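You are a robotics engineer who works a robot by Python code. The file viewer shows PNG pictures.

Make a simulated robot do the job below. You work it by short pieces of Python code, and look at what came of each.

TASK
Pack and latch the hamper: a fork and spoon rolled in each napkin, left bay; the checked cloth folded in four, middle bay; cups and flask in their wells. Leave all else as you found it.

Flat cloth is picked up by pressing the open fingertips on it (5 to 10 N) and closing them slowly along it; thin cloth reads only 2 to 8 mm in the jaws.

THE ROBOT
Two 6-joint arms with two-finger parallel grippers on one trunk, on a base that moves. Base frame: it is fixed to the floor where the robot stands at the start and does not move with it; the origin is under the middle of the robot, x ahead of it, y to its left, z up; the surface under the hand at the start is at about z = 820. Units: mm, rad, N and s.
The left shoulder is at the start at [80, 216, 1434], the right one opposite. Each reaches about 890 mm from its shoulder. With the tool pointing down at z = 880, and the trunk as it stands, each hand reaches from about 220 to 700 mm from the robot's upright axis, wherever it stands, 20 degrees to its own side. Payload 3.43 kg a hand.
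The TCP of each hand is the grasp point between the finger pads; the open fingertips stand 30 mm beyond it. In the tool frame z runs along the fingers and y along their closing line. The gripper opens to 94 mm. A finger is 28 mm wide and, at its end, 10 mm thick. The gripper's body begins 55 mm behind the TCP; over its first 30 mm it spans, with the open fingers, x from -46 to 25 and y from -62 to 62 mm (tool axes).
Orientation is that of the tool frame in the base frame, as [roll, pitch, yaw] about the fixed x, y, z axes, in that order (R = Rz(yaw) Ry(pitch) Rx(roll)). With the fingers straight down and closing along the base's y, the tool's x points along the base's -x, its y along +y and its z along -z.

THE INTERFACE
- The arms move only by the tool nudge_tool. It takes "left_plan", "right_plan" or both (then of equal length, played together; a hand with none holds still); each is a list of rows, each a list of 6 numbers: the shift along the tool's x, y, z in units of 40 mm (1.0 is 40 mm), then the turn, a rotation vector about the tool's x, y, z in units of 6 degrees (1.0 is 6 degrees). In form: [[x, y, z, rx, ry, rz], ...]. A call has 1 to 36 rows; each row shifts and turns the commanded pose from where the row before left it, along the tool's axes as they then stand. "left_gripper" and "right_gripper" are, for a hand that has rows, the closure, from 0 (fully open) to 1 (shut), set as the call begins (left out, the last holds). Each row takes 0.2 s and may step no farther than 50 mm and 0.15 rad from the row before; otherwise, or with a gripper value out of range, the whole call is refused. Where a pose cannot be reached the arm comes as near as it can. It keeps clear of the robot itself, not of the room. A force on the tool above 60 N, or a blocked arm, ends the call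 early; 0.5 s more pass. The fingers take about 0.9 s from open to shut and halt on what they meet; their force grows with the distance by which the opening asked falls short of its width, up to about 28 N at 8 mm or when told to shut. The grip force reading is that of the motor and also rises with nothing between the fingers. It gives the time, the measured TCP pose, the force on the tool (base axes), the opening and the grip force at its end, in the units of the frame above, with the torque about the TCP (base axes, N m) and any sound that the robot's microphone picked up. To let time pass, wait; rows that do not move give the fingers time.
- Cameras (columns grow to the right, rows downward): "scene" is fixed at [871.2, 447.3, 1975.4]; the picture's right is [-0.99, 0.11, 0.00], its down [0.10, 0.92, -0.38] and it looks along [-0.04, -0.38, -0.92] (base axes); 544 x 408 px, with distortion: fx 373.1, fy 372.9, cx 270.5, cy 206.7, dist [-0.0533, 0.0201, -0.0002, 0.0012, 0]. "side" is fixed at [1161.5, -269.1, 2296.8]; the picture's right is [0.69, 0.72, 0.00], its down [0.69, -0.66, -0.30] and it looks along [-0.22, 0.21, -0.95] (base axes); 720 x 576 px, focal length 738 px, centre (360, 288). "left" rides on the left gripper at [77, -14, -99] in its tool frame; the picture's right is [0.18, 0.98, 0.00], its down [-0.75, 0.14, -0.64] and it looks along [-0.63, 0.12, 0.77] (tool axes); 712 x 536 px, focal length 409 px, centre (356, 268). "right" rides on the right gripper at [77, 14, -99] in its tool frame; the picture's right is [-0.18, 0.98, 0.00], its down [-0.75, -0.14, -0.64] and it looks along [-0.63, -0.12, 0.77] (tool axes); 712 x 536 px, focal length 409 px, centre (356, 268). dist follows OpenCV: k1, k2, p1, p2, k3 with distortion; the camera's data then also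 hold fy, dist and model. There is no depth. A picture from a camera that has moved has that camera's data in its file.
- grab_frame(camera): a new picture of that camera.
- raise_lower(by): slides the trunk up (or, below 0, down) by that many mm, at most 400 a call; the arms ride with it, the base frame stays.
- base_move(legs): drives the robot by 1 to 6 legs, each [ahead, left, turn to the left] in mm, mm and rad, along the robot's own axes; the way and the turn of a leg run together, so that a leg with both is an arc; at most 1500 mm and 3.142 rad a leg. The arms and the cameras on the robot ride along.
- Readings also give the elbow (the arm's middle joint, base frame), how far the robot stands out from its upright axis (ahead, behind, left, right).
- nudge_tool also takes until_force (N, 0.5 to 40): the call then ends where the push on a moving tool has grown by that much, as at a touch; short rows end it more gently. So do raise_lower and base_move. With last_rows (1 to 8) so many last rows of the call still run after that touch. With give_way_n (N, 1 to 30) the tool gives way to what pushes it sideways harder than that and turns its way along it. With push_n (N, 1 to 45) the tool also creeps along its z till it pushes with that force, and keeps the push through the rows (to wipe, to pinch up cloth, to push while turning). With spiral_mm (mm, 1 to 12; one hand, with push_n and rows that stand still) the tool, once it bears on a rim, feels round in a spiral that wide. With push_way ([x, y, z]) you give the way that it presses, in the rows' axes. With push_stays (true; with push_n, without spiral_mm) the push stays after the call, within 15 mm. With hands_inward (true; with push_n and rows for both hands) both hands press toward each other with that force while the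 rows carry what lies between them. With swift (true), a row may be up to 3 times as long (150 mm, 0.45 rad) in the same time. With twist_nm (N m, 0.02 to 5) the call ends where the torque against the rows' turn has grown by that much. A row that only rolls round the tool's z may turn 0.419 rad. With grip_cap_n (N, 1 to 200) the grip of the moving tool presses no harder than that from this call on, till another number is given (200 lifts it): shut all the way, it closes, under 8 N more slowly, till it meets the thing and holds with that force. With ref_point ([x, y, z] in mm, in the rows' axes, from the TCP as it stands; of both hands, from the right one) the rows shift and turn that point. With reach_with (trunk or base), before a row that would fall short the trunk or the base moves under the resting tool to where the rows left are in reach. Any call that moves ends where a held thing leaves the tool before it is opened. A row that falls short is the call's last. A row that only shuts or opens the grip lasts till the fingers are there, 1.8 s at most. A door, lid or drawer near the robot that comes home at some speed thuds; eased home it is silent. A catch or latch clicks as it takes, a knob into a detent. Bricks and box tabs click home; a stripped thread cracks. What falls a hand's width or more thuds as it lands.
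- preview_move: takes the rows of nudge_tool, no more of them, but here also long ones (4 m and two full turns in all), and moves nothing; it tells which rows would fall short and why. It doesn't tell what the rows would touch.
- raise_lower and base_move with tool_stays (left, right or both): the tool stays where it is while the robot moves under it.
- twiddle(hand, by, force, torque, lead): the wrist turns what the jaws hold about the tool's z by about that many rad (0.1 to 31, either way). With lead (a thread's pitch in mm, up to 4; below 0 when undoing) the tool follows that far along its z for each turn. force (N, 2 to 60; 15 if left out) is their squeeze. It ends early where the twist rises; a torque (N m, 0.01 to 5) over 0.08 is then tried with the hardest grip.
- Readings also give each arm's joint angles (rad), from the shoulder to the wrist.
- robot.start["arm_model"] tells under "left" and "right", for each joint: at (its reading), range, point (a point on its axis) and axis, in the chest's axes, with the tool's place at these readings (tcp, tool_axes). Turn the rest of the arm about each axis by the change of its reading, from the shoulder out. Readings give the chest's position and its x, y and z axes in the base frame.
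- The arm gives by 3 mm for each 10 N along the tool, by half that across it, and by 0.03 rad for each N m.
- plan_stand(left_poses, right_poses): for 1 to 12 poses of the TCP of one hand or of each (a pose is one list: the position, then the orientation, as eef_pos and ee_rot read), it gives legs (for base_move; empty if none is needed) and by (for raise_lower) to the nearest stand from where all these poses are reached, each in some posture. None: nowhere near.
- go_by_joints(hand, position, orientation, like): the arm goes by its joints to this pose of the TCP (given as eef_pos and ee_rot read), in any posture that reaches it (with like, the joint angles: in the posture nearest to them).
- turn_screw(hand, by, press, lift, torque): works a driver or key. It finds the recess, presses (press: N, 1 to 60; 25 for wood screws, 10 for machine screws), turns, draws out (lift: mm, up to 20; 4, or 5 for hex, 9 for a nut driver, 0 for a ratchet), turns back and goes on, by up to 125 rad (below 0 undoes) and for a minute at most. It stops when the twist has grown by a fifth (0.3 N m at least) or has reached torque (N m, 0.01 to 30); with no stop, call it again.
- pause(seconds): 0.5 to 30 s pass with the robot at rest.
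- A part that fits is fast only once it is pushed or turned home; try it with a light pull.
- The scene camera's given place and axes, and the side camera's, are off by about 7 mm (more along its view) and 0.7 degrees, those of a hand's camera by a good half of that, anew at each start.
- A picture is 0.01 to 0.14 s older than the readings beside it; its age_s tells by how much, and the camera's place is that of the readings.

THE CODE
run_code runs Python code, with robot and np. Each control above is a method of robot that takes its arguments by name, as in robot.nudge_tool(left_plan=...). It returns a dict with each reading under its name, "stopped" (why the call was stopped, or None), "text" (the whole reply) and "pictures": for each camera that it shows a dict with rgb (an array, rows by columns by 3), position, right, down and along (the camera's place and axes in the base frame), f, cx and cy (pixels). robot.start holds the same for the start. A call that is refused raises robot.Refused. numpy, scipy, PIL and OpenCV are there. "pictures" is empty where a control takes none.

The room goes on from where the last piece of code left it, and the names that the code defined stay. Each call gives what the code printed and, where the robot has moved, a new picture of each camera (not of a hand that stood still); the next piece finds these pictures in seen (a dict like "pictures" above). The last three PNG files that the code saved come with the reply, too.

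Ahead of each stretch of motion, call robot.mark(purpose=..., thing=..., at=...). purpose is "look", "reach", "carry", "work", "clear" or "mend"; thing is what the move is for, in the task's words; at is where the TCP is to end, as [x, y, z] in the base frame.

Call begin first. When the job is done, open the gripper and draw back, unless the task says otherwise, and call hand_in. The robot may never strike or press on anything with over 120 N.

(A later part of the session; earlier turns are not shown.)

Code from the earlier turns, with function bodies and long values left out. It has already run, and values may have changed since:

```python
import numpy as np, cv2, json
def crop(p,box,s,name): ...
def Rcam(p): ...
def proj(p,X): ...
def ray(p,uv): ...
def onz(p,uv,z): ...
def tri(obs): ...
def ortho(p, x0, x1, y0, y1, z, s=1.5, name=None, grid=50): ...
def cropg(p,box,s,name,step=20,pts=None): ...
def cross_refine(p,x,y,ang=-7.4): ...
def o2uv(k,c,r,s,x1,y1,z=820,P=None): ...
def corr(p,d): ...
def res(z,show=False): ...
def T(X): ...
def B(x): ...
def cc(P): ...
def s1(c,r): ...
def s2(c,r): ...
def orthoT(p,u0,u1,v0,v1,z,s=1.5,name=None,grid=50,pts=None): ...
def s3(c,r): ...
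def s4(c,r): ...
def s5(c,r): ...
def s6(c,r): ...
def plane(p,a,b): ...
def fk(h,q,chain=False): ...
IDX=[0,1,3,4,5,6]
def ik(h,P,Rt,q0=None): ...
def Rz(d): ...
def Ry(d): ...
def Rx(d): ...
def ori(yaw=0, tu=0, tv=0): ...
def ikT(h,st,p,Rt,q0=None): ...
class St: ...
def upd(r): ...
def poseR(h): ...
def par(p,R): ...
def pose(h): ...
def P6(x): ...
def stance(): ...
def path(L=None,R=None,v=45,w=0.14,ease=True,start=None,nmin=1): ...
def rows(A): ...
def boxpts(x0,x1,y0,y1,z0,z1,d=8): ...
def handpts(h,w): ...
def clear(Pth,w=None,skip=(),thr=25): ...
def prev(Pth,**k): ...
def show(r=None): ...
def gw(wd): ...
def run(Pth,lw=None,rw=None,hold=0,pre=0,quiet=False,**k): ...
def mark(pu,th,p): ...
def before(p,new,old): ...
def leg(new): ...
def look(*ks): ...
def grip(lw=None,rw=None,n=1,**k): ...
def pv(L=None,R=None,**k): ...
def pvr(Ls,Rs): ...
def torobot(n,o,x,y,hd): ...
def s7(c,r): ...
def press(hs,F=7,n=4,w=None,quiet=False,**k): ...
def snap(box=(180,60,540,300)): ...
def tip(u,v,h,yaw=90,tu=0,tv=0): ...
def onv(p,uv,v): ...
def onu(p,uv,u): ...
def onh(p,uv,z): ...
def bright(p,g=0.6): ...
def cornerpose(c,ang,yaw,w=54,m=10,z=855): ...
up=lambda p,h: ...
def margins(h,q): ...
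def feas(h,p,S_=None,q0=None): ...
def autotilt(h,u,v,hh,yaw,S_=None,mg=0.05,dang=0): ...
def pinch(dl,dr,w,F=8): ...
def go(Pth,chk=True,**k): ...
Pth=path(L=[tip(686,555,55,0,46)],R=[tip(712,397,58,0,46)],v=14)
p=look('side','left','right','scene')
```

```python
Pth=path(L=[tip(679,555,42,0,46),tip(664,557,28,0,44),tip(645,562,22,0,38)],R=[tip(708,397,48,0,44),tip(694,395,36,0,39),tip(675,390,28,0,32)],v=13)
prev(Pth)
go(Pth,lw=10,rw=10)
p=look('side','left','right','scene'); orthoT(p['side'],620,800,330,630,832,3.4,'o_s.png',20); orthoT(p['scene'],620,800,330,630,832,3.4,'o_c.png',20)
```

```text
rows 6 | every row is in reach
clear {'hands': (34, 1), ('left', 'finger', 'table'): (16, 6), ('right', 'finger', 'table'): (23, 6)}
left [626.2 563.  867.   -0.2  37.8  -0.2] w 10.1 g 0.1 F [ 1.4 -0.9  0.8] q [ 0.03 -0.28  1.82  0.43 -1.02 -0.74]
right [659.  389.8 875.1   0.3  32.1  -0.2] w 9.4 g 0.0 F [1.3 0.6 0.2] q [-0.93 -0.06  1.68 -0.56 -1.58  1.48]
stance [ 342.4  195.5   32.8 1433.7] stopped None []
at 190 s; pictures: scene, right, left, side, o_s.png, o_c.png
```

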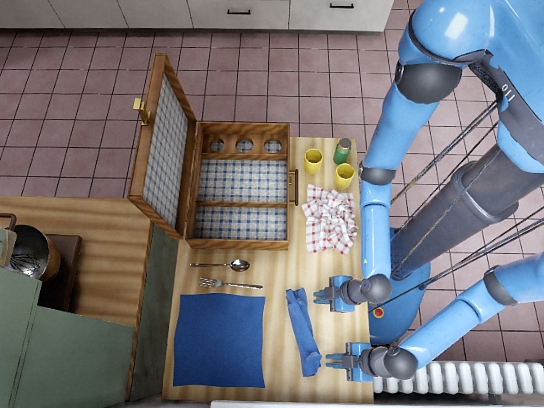

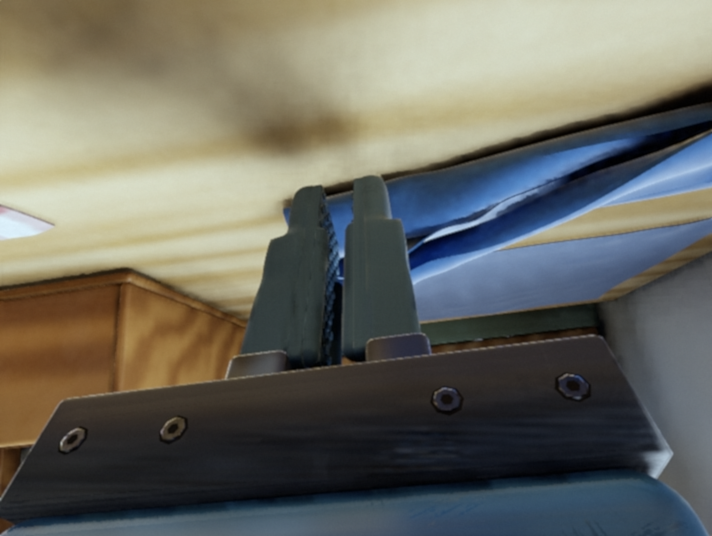

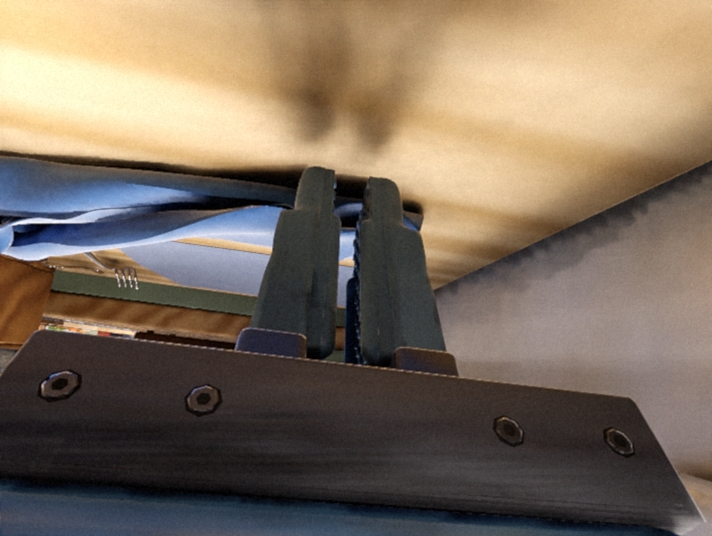

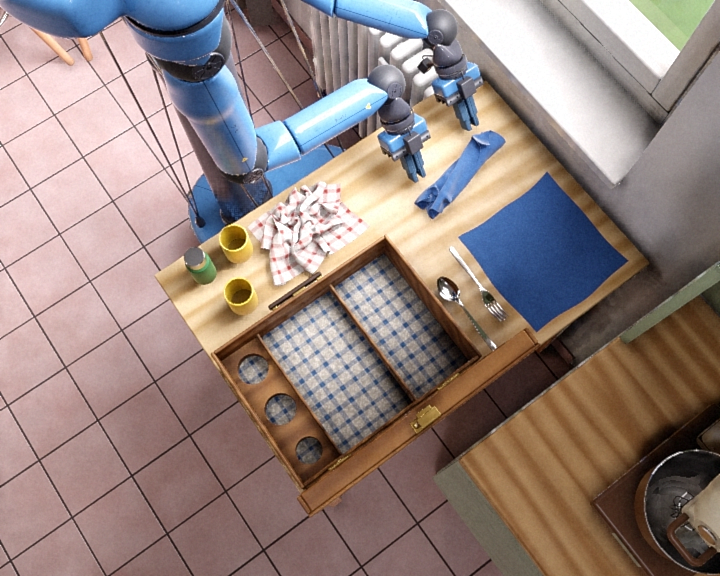

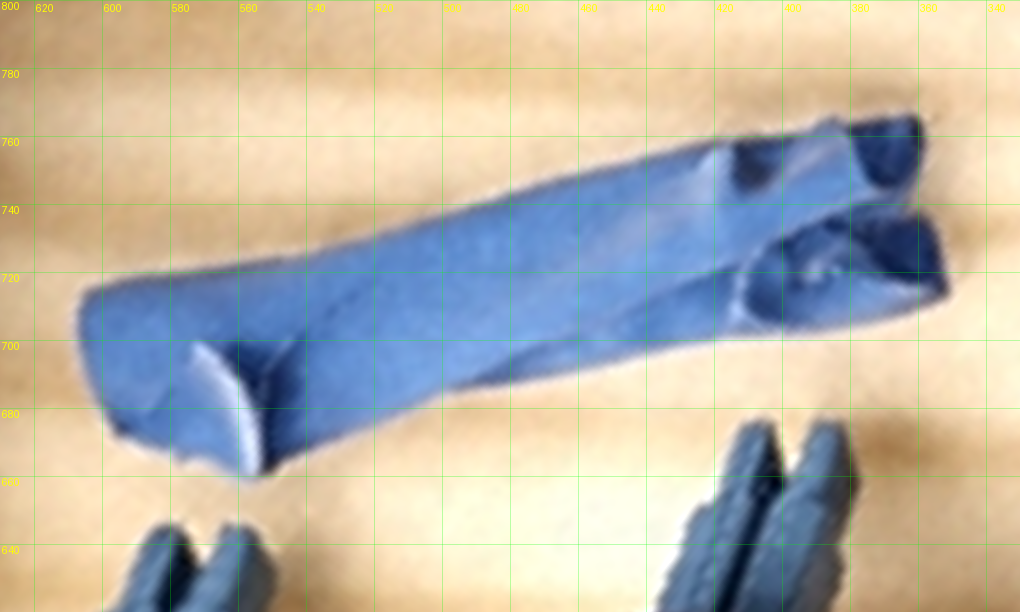

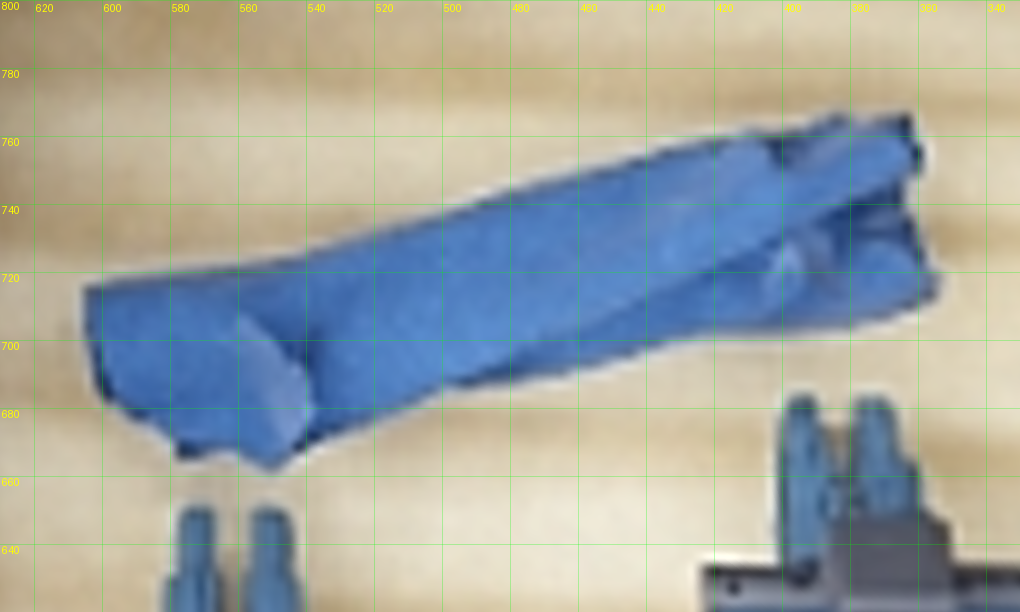

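```python
cropg(bright(p['right'],0.6),(270,70,712,300),2.4,'r.png')
cropg(bright(p['left'],0.6),(0,130,442,300),2.4,'l.png')
def rayT(pic,uv):
    return T(pic['position']),T(ray(pic,uv))
def online(pic,uv,a,b):
    # meet the vertical plane through a,b (u,v)
    o,d=rayT(pic,uv); a=np.array(a,float); b=np.array(b,float); n=np.array([-(b-a)[1],(b-a)[0]])
    t=(a-o[:2])@n/(d[:2]@n); return o+t*d
q=dict(p['side']); q['rgb']=(np.clip((p['side']['rgb'].astype(float)-40)*1.5,0,255)).astype(np.uint8)
orthoT(q,640,790,340,620,845,3.8,'o_s.png',20)
print(T(p['right']['position']),T(p['left']['position']))
```

```text
[537.69621325 405.57321183 916.58604371] [506.24194078 551.27969058 897.6121689 ]
at 190 s; pictures: r.png, l.png, o_s.png
```

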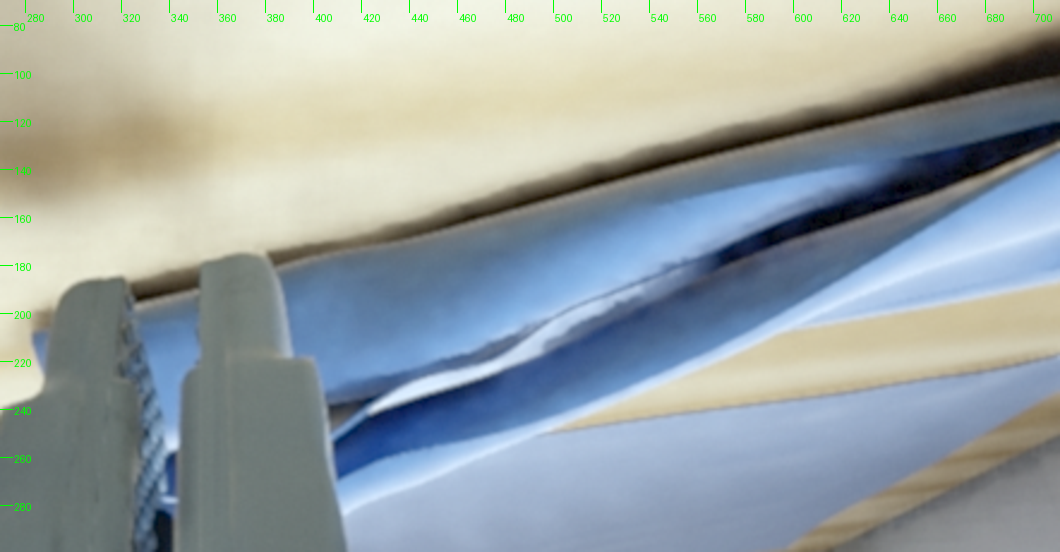

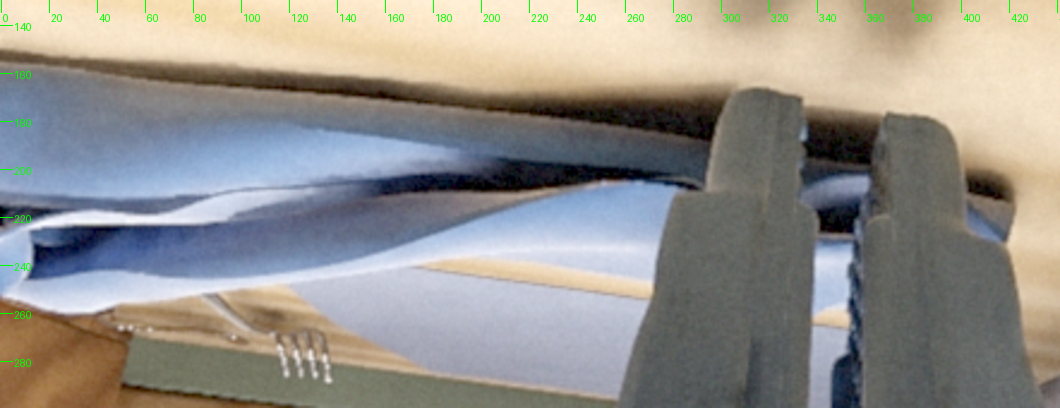

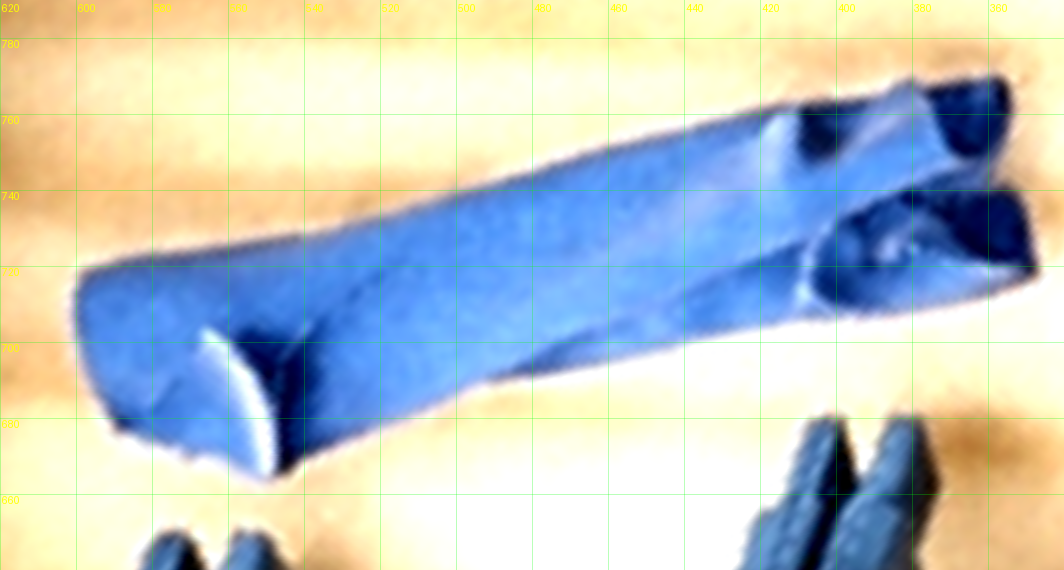

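```python
for uv in[(420,265),(480,249),(540,228),(600,199),(660,162),(700,136)]: print('ridge',np.round(online(p['right'],uv,(665,550),(728,405)),0))
for uv in[(420,280),(500,250),(560,222),(600,206),(650,198),(705,188)]: print('top',np.round(online(p['right'],uv,(685,550),(745,405)),0))
for uv in[(20,243),(80,243),(160,233),(220,212),(270,205)]: print('L ridge',np.round(online(p['left'],uv,(665,550),(728,405)),0))
for uv in[(20,258),(80,251),(160,241),(220,237),(265,240),(345,258)]: print('L top',np.round(online(p['left'],uv,(685,550),(745,405)),0))
for uv in[(440,230),(520,200),(600,152),(700,120)]: print('inner edge',np.round(online(p['right'],uv,(678,550),(712,405)),0))
```

```text
ridge [724. 414. 858.]
ridge [713. 440. 858.]
ridge [703. 463. 856.]
ridge [694. 484. 851.]
ridge [685. 504. 844.]
ridge [680. 516. 838.]
top [742. 413. 860.]
top [726. 451. 855.]
top [715. 476. 850.]
top [709. 491. 848.]
top [703. 507. 850.]
top [696. 523. 852.]
L ridge [726. 409. 859.]
L ridge [711. 444. 857.]
L ridge [693. 484. 851.]
L ridge [682. 511. 841.]
L ridge [673. 532. 837.]
L top [748. 397. 863.]
L top [733. 433. 857.]
L top [715. 478. 850.]
L top [702. 509. 847.]
L top [693. 531. 847.]
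L top [678. 567. 854.]
inner edge [708. 424. 848.]
inner edge [700. 457. 844.]
inner edge [692. 489. 831.]
inner edge [685. 522. 829.]
at 190 s; pictures: none, as the robot has not moved
```

```python
P1=path(L=[tip(655,566,50,0,30),tip(705,574,54,0,12),tip(738,579,40,0,0),tip(739,579,20,0,-4)],R=[tip(685,398,54,0,28),tip(745,415,60,0,12),tip(783,426,46,0,0),tip(784,427,22,0,-4)],v=40)
prev(P1,skip=('table',))
s={h:P1[h][-1] for h in P1}
P2=path(L=[tip(715,571,22,0,-4),tip(690,561,24,0,-4),tip(662,552,22,0,-2),tip(632,548,14,0,0)],R=[tip(765,426,30,0,-4),tip(743,425,33,0,-4),tip(715,420,32,0,-2),tip(682,412,20,0,0)],v=16,start=s)
print(clear(P2,skip=('table',)))
PP={h:np.vstack([P1[h],P2[h][1:]]) for h in P1}
prev(PP,skip=('table',))
```

```text
rows 7 | every row is in reach
clear {'hands': (28, 7), ('left', 'body', 'sill'): (20, 6)}
{('left', 'body', 'sill'): (20, 0), 'hands': (9, 6)}
rows 16 | every row is in reach
clear {'hands': (9, 13), ('left', 'body', 'sill'): (20, 6)}
at 190 s; pictures: scene, side
```

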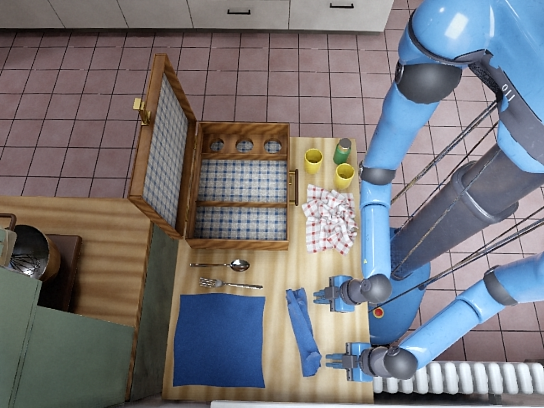

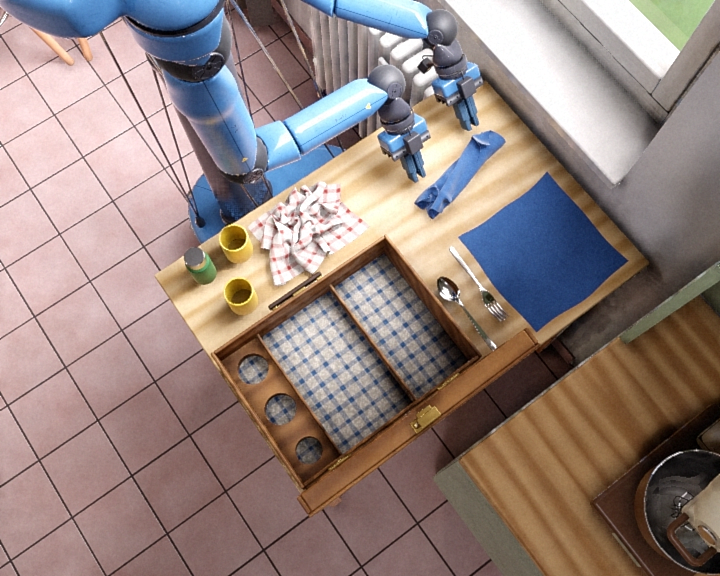

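```python
P1=path(L=[tip(655,566,50,0,30),tip(705,574,54,0,12),tip(738,579,40,0,0),tip(739,579,20,0,-4)],R=[tip(685,398,56,0,28),tip(745,415,62,0,12,3),tip(783,426,46,0,0,6),tip(784,427,22,0,-4,6)],v=40)
s={h:P1[h][-1] for h in P1}
P2=path(L=[tip(715,571,22,0,-4),tip(690,561,24,0,-4)],R=[tip(765,426,30,0,-4,6),tip(738,425,33,0,-4,6)],v=14,start=s)
PP={h:np.vstack([P1[h],P2[h][1:]]) for h in P1}
print(clear(PP,skip=('table',)))
mark('work','hem of the napkin roll',P2['right'][-1])
go(PP)
p=look('side','left','right','scene'); orthoT(p['side'],620,800,330,630,845,3.4,'o_s.png',20)
```

```text
{'hands': (21, 13), ('left', 'body', 'sill'): (20, 6)}
left [692.4 560.4 874.9   0.2  -4.    0.3] w 10.1 g 0.0 F [ 0.1 -0.3 -0.4] q [-0.25  0.22  1.43 -0.03 -1.72 -0.32]
right [740.8 421.4 883.2  -0.2  -4.    6.3] w 9.4 g 0.0 F [-1.6  0.6 -0.8] q [-0.41  0.15  1.55  0.12 -1.65  1.  ]
stance [ 342.4  195.5   32.8 1433.7] stopped None []
at 193 s; pictures: scene, right, left, side, o_s.png
```

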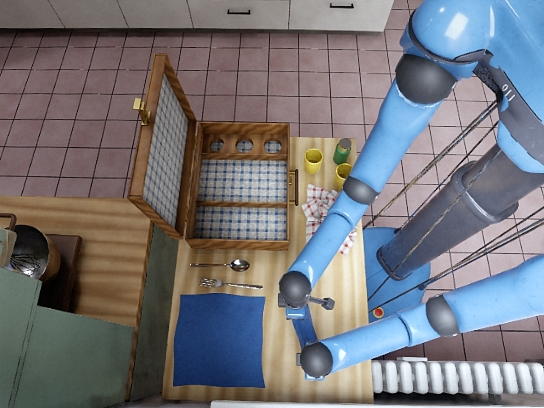

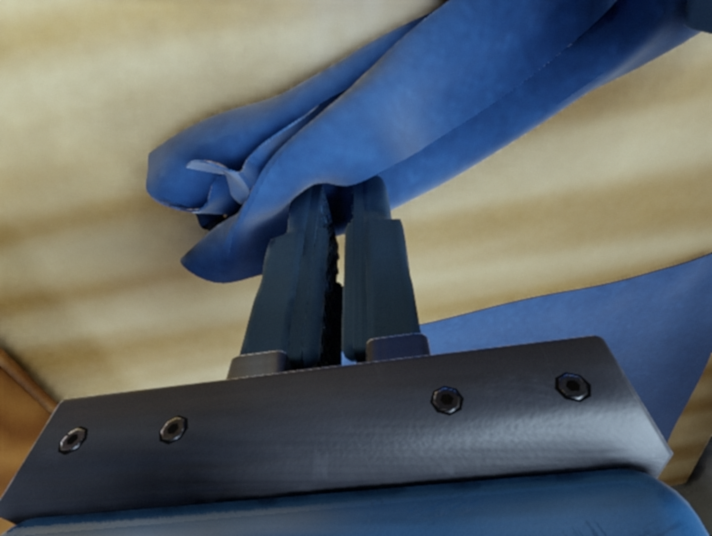

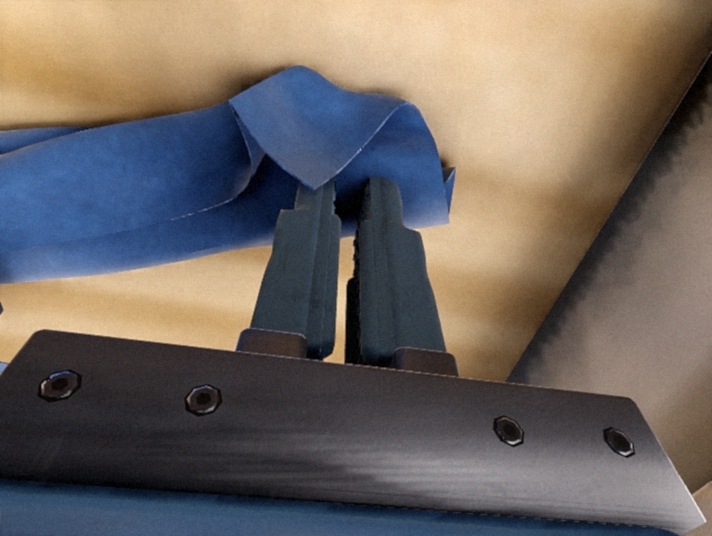

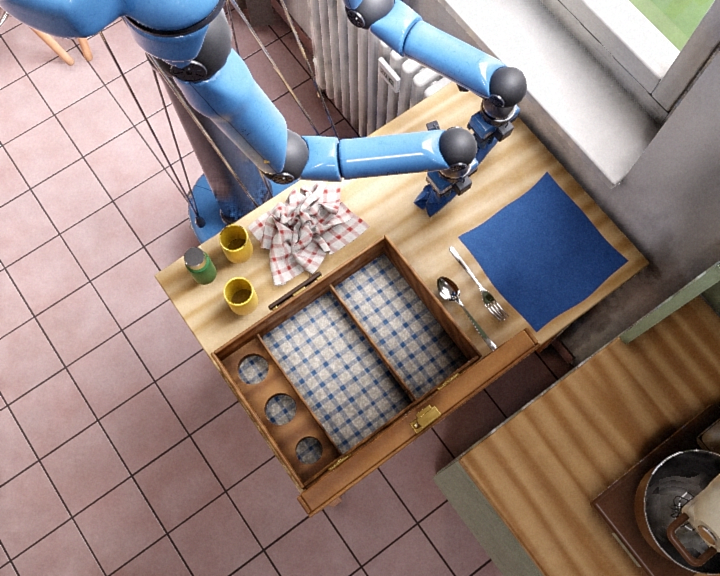

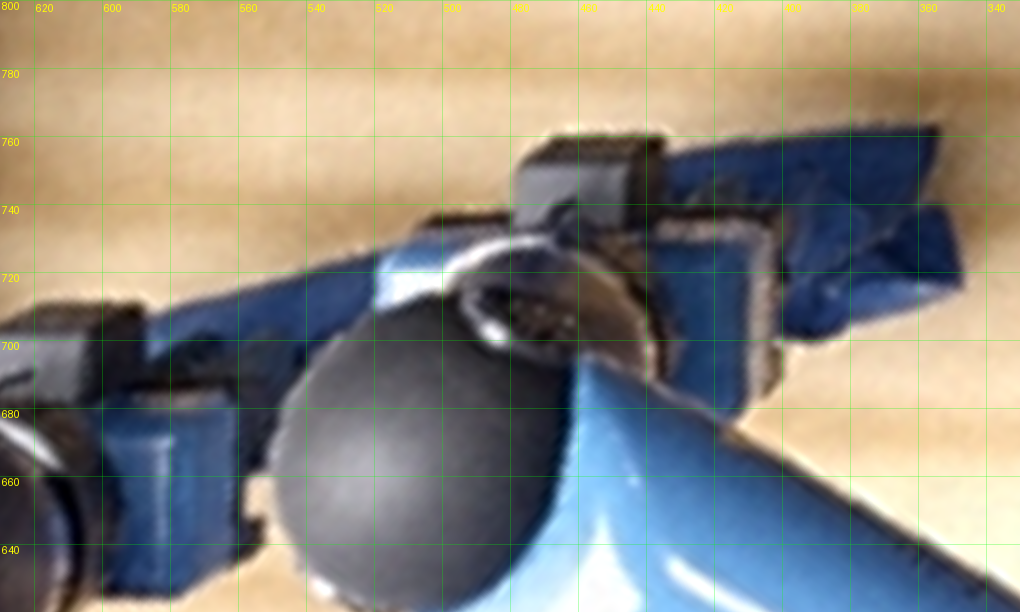

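```python
P2=path(L=[tip(665,553,27,0,-4),tip(638,548,21,0,-2),tip(612,548,14,0,0)],R=[tip(715,423,34,0,-4,6),tip(690,420,28,0,-2,6),tip(664,416,17,0,0,6)],v=15)
print(clear(P2,skip=('table',)))
go(P2)
p=look('side','left','right','scene'); orthoT(p['side'],600,800,330,630,840,3.4,'o_s.png',20)
```

```text
{'hands': (13, 4)}
left [611.6 548.2 864.9  -0.1  -0.2  -0.1] w 10.1 g 0.0 F [ 0.4 -0.1  0.5] q [-0.19 -0.03  1.72  0.   -1.69 -0.38]
right [664.  412.7 868.5   0.2  -0.4   5.7] w 9.4 g 0.1 F [ 0.4 -0.2  0. ] q [-0.6   0.02  1.67  0.04 -1.6   1.18]
stance [ 342.6  195.5   32.8 1433.7] stopped None []
at 195 s; pictures: scene, right, left, side, o_s.png
```

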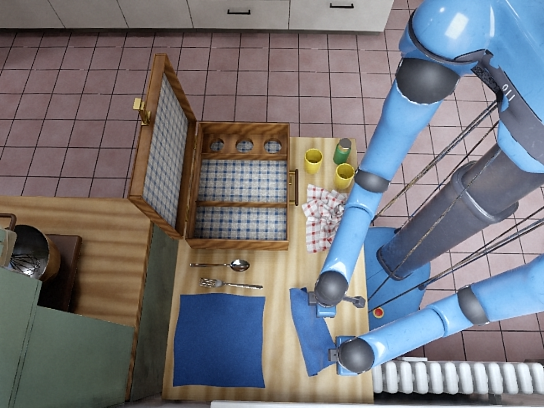

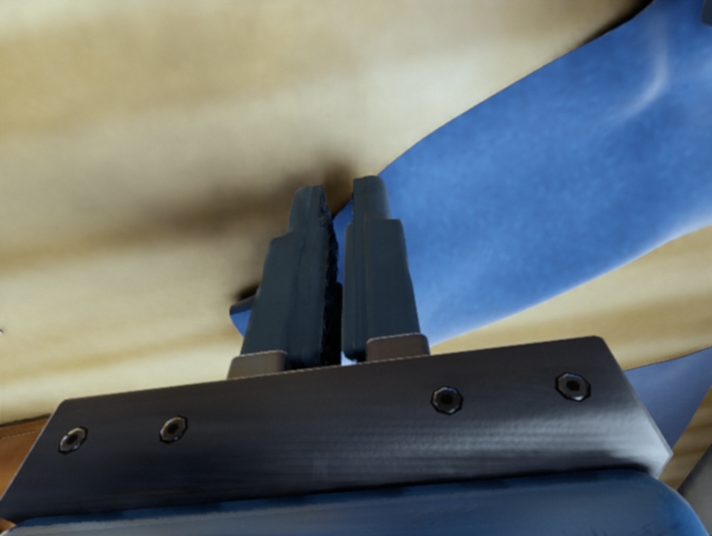

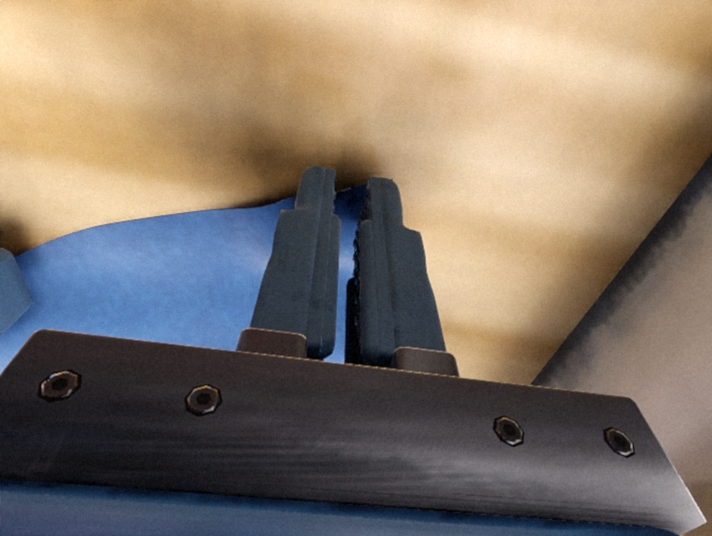

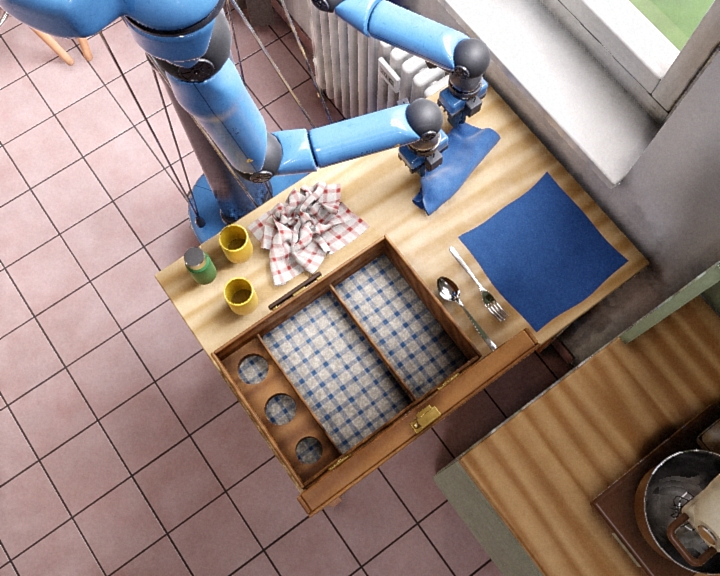

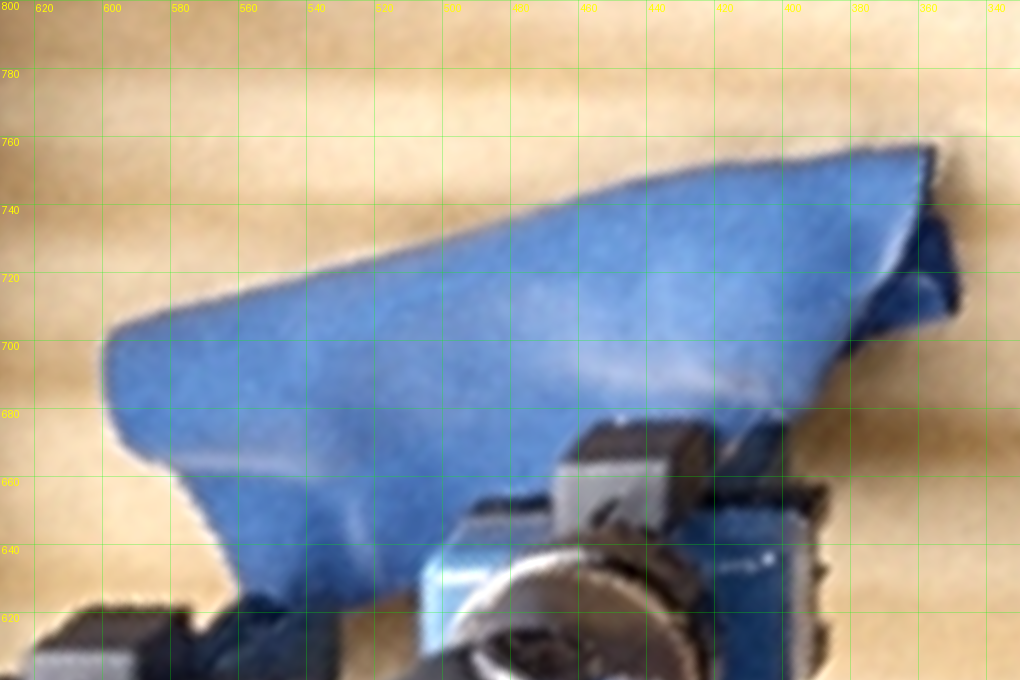

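```python
am=robot.start['arm_model']['right']
print([ (np.round(j['range'],2).tolist()) for j in am['joints']] if 'joints' in am else am.keys())
for nm,pp in [('pick103',tip(716,465,4,103)),('pick-77',tip(716,465,4,-77)),('place180',tip(935,125,14,180)),('place0',tip(935,125,14,0)),('high0',tip(850,300,140,-30))]:
    q,e,_=feas('right',pp); print(nm,np.round(q[IDX],2),round(e,1),np.round(margins('right',q),2))
p=look('side','scene')
orthoT(p['side'],740,1100,-200,260,830,2.2,'o_s.png',20)
orthoT(p['scene'],740,1100,-200,260,830,2.2,'o_c.png',20)
```

```text
dict_keys(['at', 'range', 'point', 'axis', 'slides', 'tcp', 'tool_axes'])
pick103 [-0.56  0.27  1.31  0.   -1.58 -0.66] 0.0 [1.3  1.42 1.26 2.86 0.43 2.34]
pick-77 [-0.56  0.27  1.31  0.   -1.58  2.48] 0.0 [1.3  1.42 1.25 2.86 0.43 0.52]
place180 [ 0.41  0.16  1.49 -0.   -1.65 -2.98] 0.0 [1.46 1.31 1.08 2.86 0.36 0.02]
place0 [ 0.41  0.16  1.49 -0.   -1.65  0.16] 0.0 [1.46 1.31 1.08 2.86 0.36 2.84]
high0 [-0.07  0.18  1.86  0.   -2.01  1.17] 6.6 [1.8  1.33 0.71 2.86 0.   1.83]
at 195 s; pictures: o_s.png, o_c.png
```

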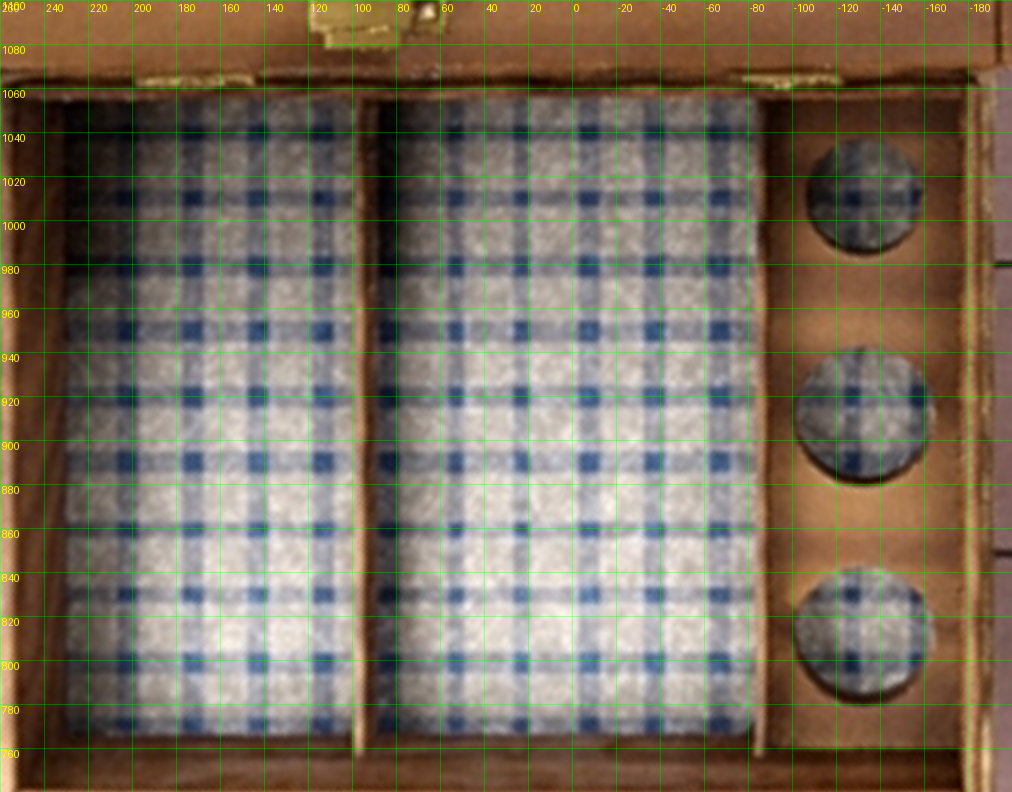

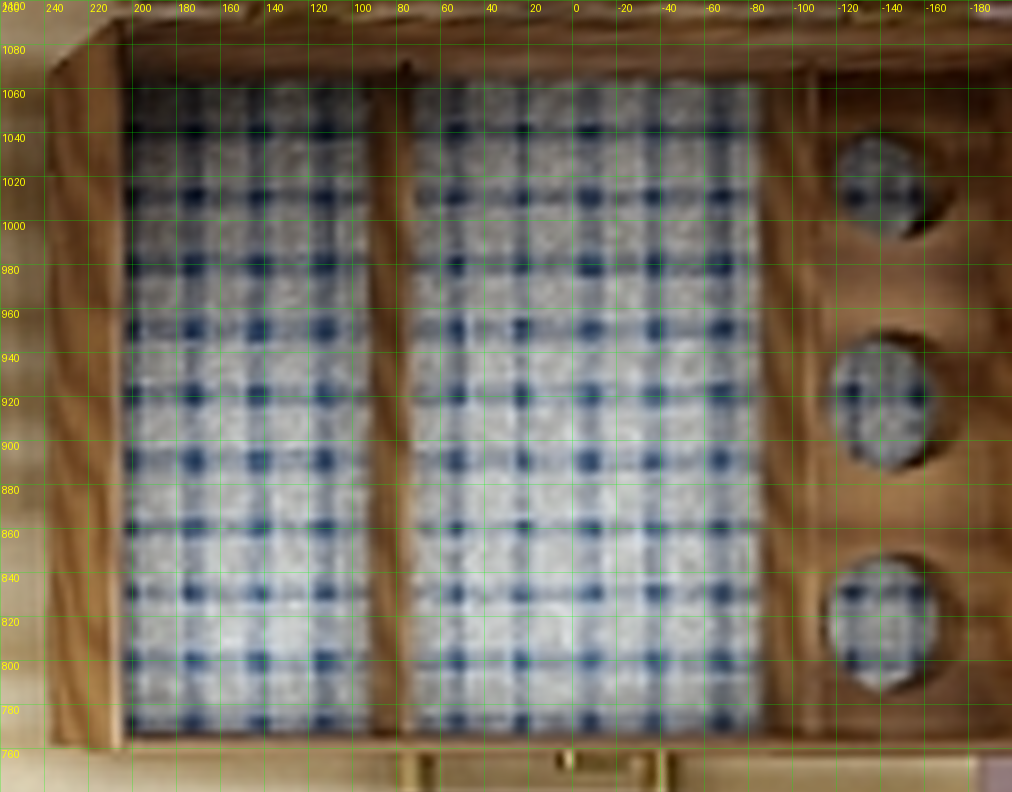

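```python
g=tip(715,466,4,-77,0,6)
Pth=path(L=[tip(620,555,48,0,0),tip(720,580,58,0,3),tip(800,590,56,0,8),tip(822,592,50,0,10),tip(826,592,48,0,10)],
         R=[tip(664,416,40,-4,0,6),tip(672,420,56,-14,0,6),tip(690,438,58,-42,0,6),tip(710,458,54,-70,0,6),tip(715,463,44,-77,0,6)],v=45)
prev(Pth,w={'left':10,'right':70})
```

```text
rows 13 | every row is in reach
clear {('left', 'finger', 'table'): (14, 0), ('left', 'finger', 'radiator'): (25, 0), ('right', 'finger', 'table'): (14, 0), 'hands': (6, 13), ('left', 'body', 'sill'): (7, 11)}
at 195 s; pictures: scene, side
```

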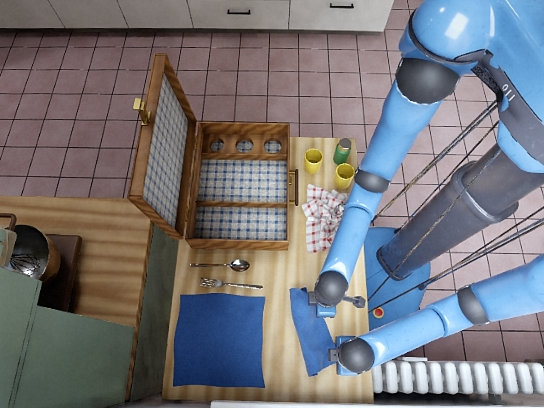

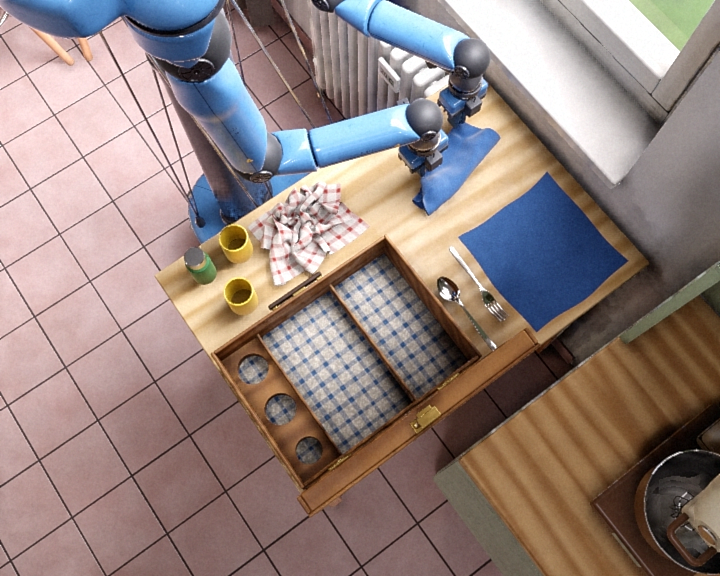

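```python
g=tip(715,466,4,103,1,6)
Pth=path(L=[tip(620,555,48,0,0),tip(720,574,58,0,3),tip(800,580,56,0,6),tip(818,582,50,0,6),tip(822,582,48,0,6)],
         R=[tip(664,414,40,5,0,6),tip(672,418,56,20,0,6),tip(690,436,58,58,0,6),tip(710,456,54,92,0,6),tip(715,463,44,103,1,6)],v=45)
prev(Pth,w={'left':10,'right':70})
mark('reach','napkin roll',g)
if clear(Pth,w={'left':10,'right':70}).get('hands',(99,))[0]>12:
    go(Pth,rw=70)
    p=look('side','right'); orthoT(p['side'],600,800,330,630,835,3.4,'o_s.png',20)
    q=dict(p['right']); q['rgb']=bright(p['right'],0.7); orthoT(q,600,800,330,630,835,3.4,'o_r.png',20)
```

```text
rows 15 | every row is in reach
clear {('left', 'finger', 'table'): (14, 0), ('left', 'finger', 'radiator'): (25, 0), ('right', 'finger', 'table'): (14, 0), 'hands': (18, 0), ('left', 'body', 'sill'): (17, 13)}
left [818.6 582.3 899.9   0.1   6.1  -0.2] w 10.1 g 0.0 F [-2.2  0.5  1.2] q [-0.26  0.52  1.06  0.04 -1.48 -0.31]
right [714.  459.9 894.7 103.1   1.4   6.1] w 70.2 g 0.1 F [-3.  -0.4  1.4] q [-0.55  0.18  1.55  0.03 -1.62 -0.68]
stance [ 342.3  195.5   32.8 1433.7] stopped None []
at 199 s; pictures: scene, right, left, side, o_s.png, o_r.png
```

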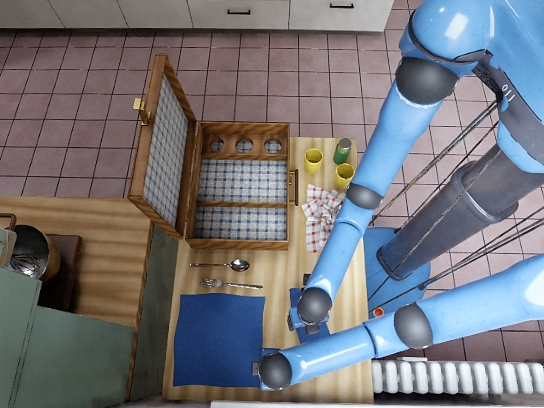

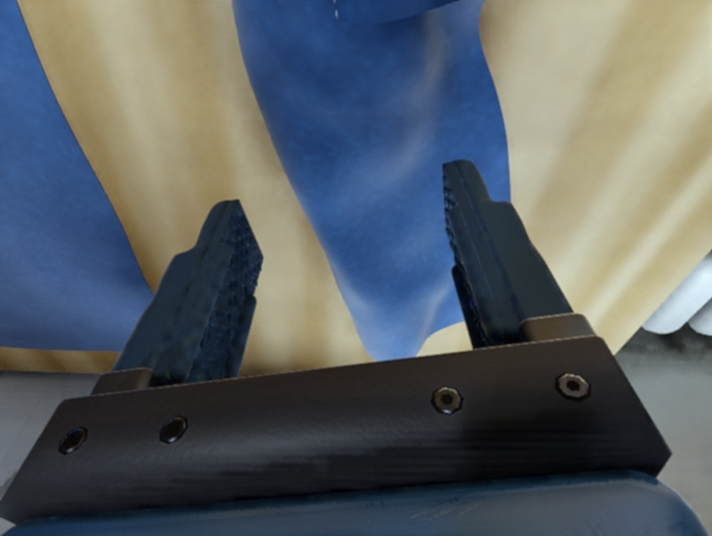

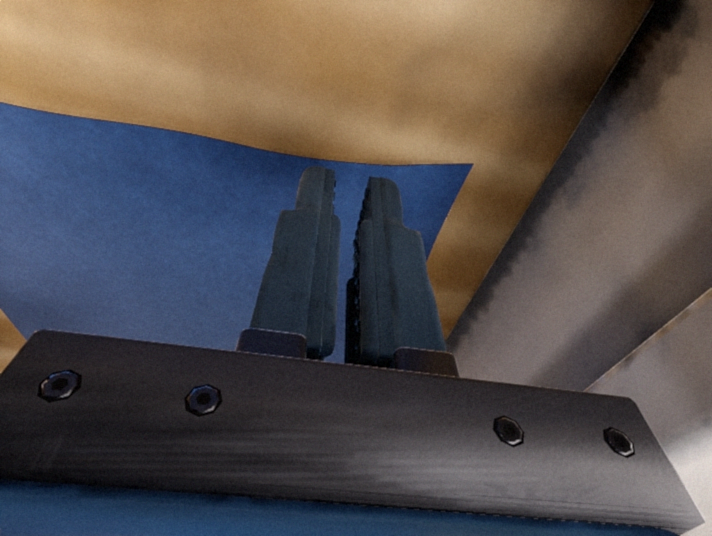

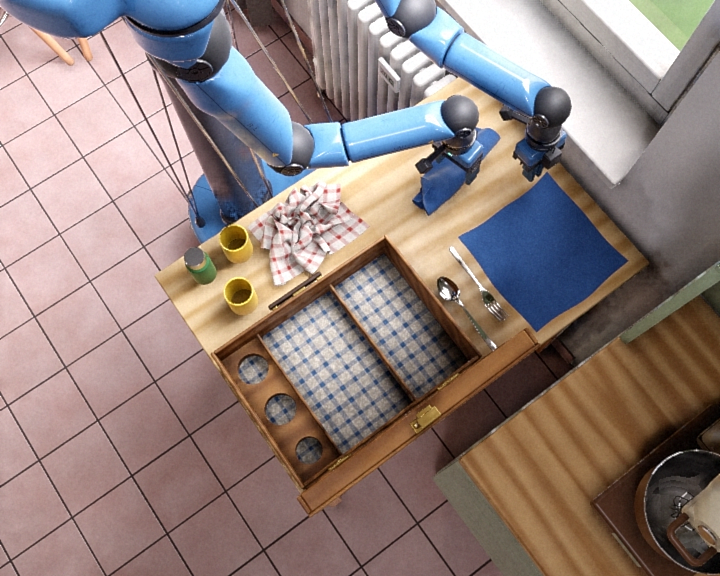

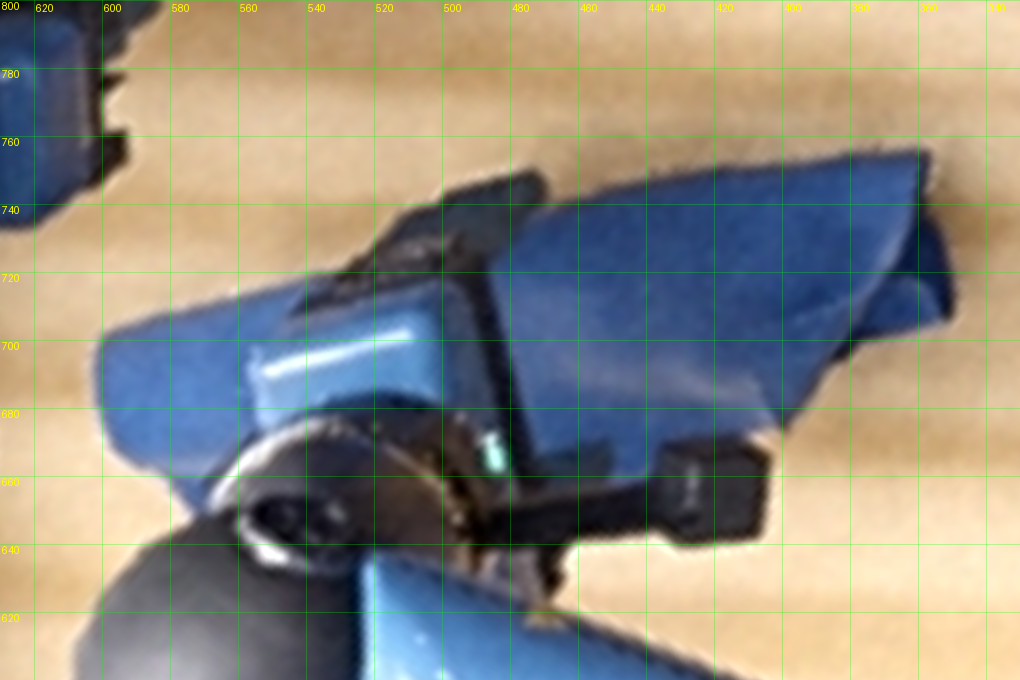

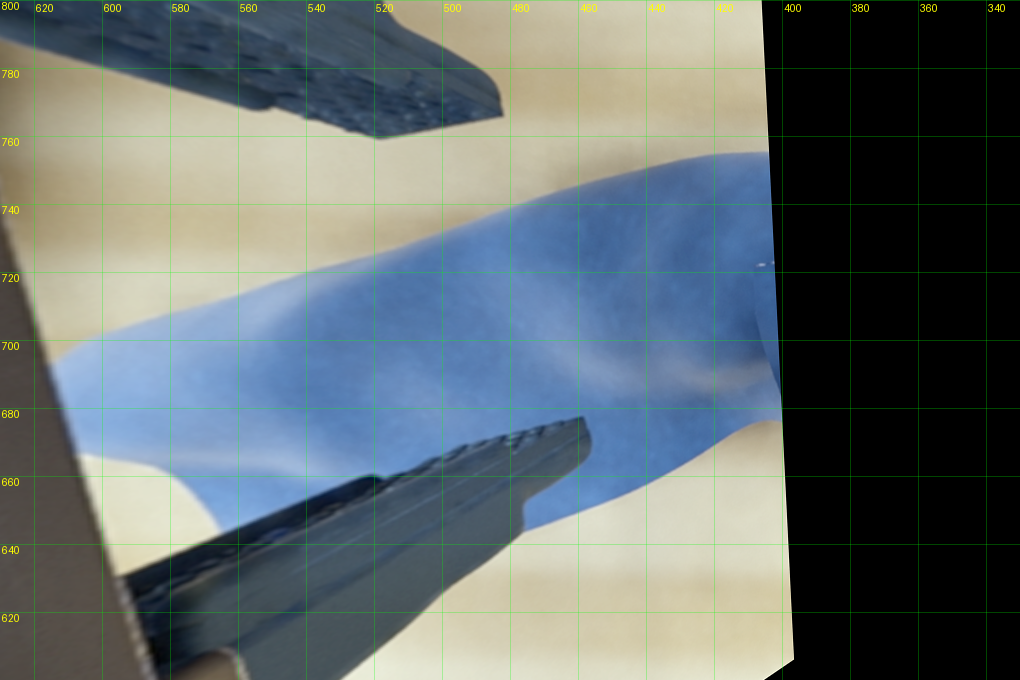

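```python
g=tip(714,467,4.5,103,1,5)
go(path(R=[g],v=22),quiet=True,until_force=8)
show()
grip(rw=0,n=1,grip_cap_n=22)
p=look('side','right'); orthoT(p['side'],600,800,330,630,835,3.4,'o_s.png',20)
```

```text
left [818.6 582.4 899.9   0.1   6.1  -0.2] w 10.1 g 0.0 F [-2.1  0.5  1.2] q [-0.26  0.52  1.06  0.04 -1.48 -0.31]
right [713.2 464.4 854.9 103.    0.7   4.9] w 70.2 g 0.1 F [-0.4  0.8  2.1] q [-0.56  0.21  1.39  0.02 -1.52 -0.67]
stance [ 342.4  195.5   32.8 1433.7] stopped None []
left [818.5 582.4 900.    0.1   6.1  -0.2] w 10.1 g 0.0 F [-2.2  0.6  1.3] q [-0.26  0.52  1.06  0.04 -1.48 -0.31]
right [713.6 464.1 855.8 103.    0.6   4.8] w 10.8 g 17.7 F [-0.4  1.4  1.7] q [-0.56  0.21  1.39  0.03 -1.52 -0.67]
stance [ 342.3  195.5   32.9 1433.7] stopped None []
at 203 s; pictures: scene, right, side, o_s.png
```

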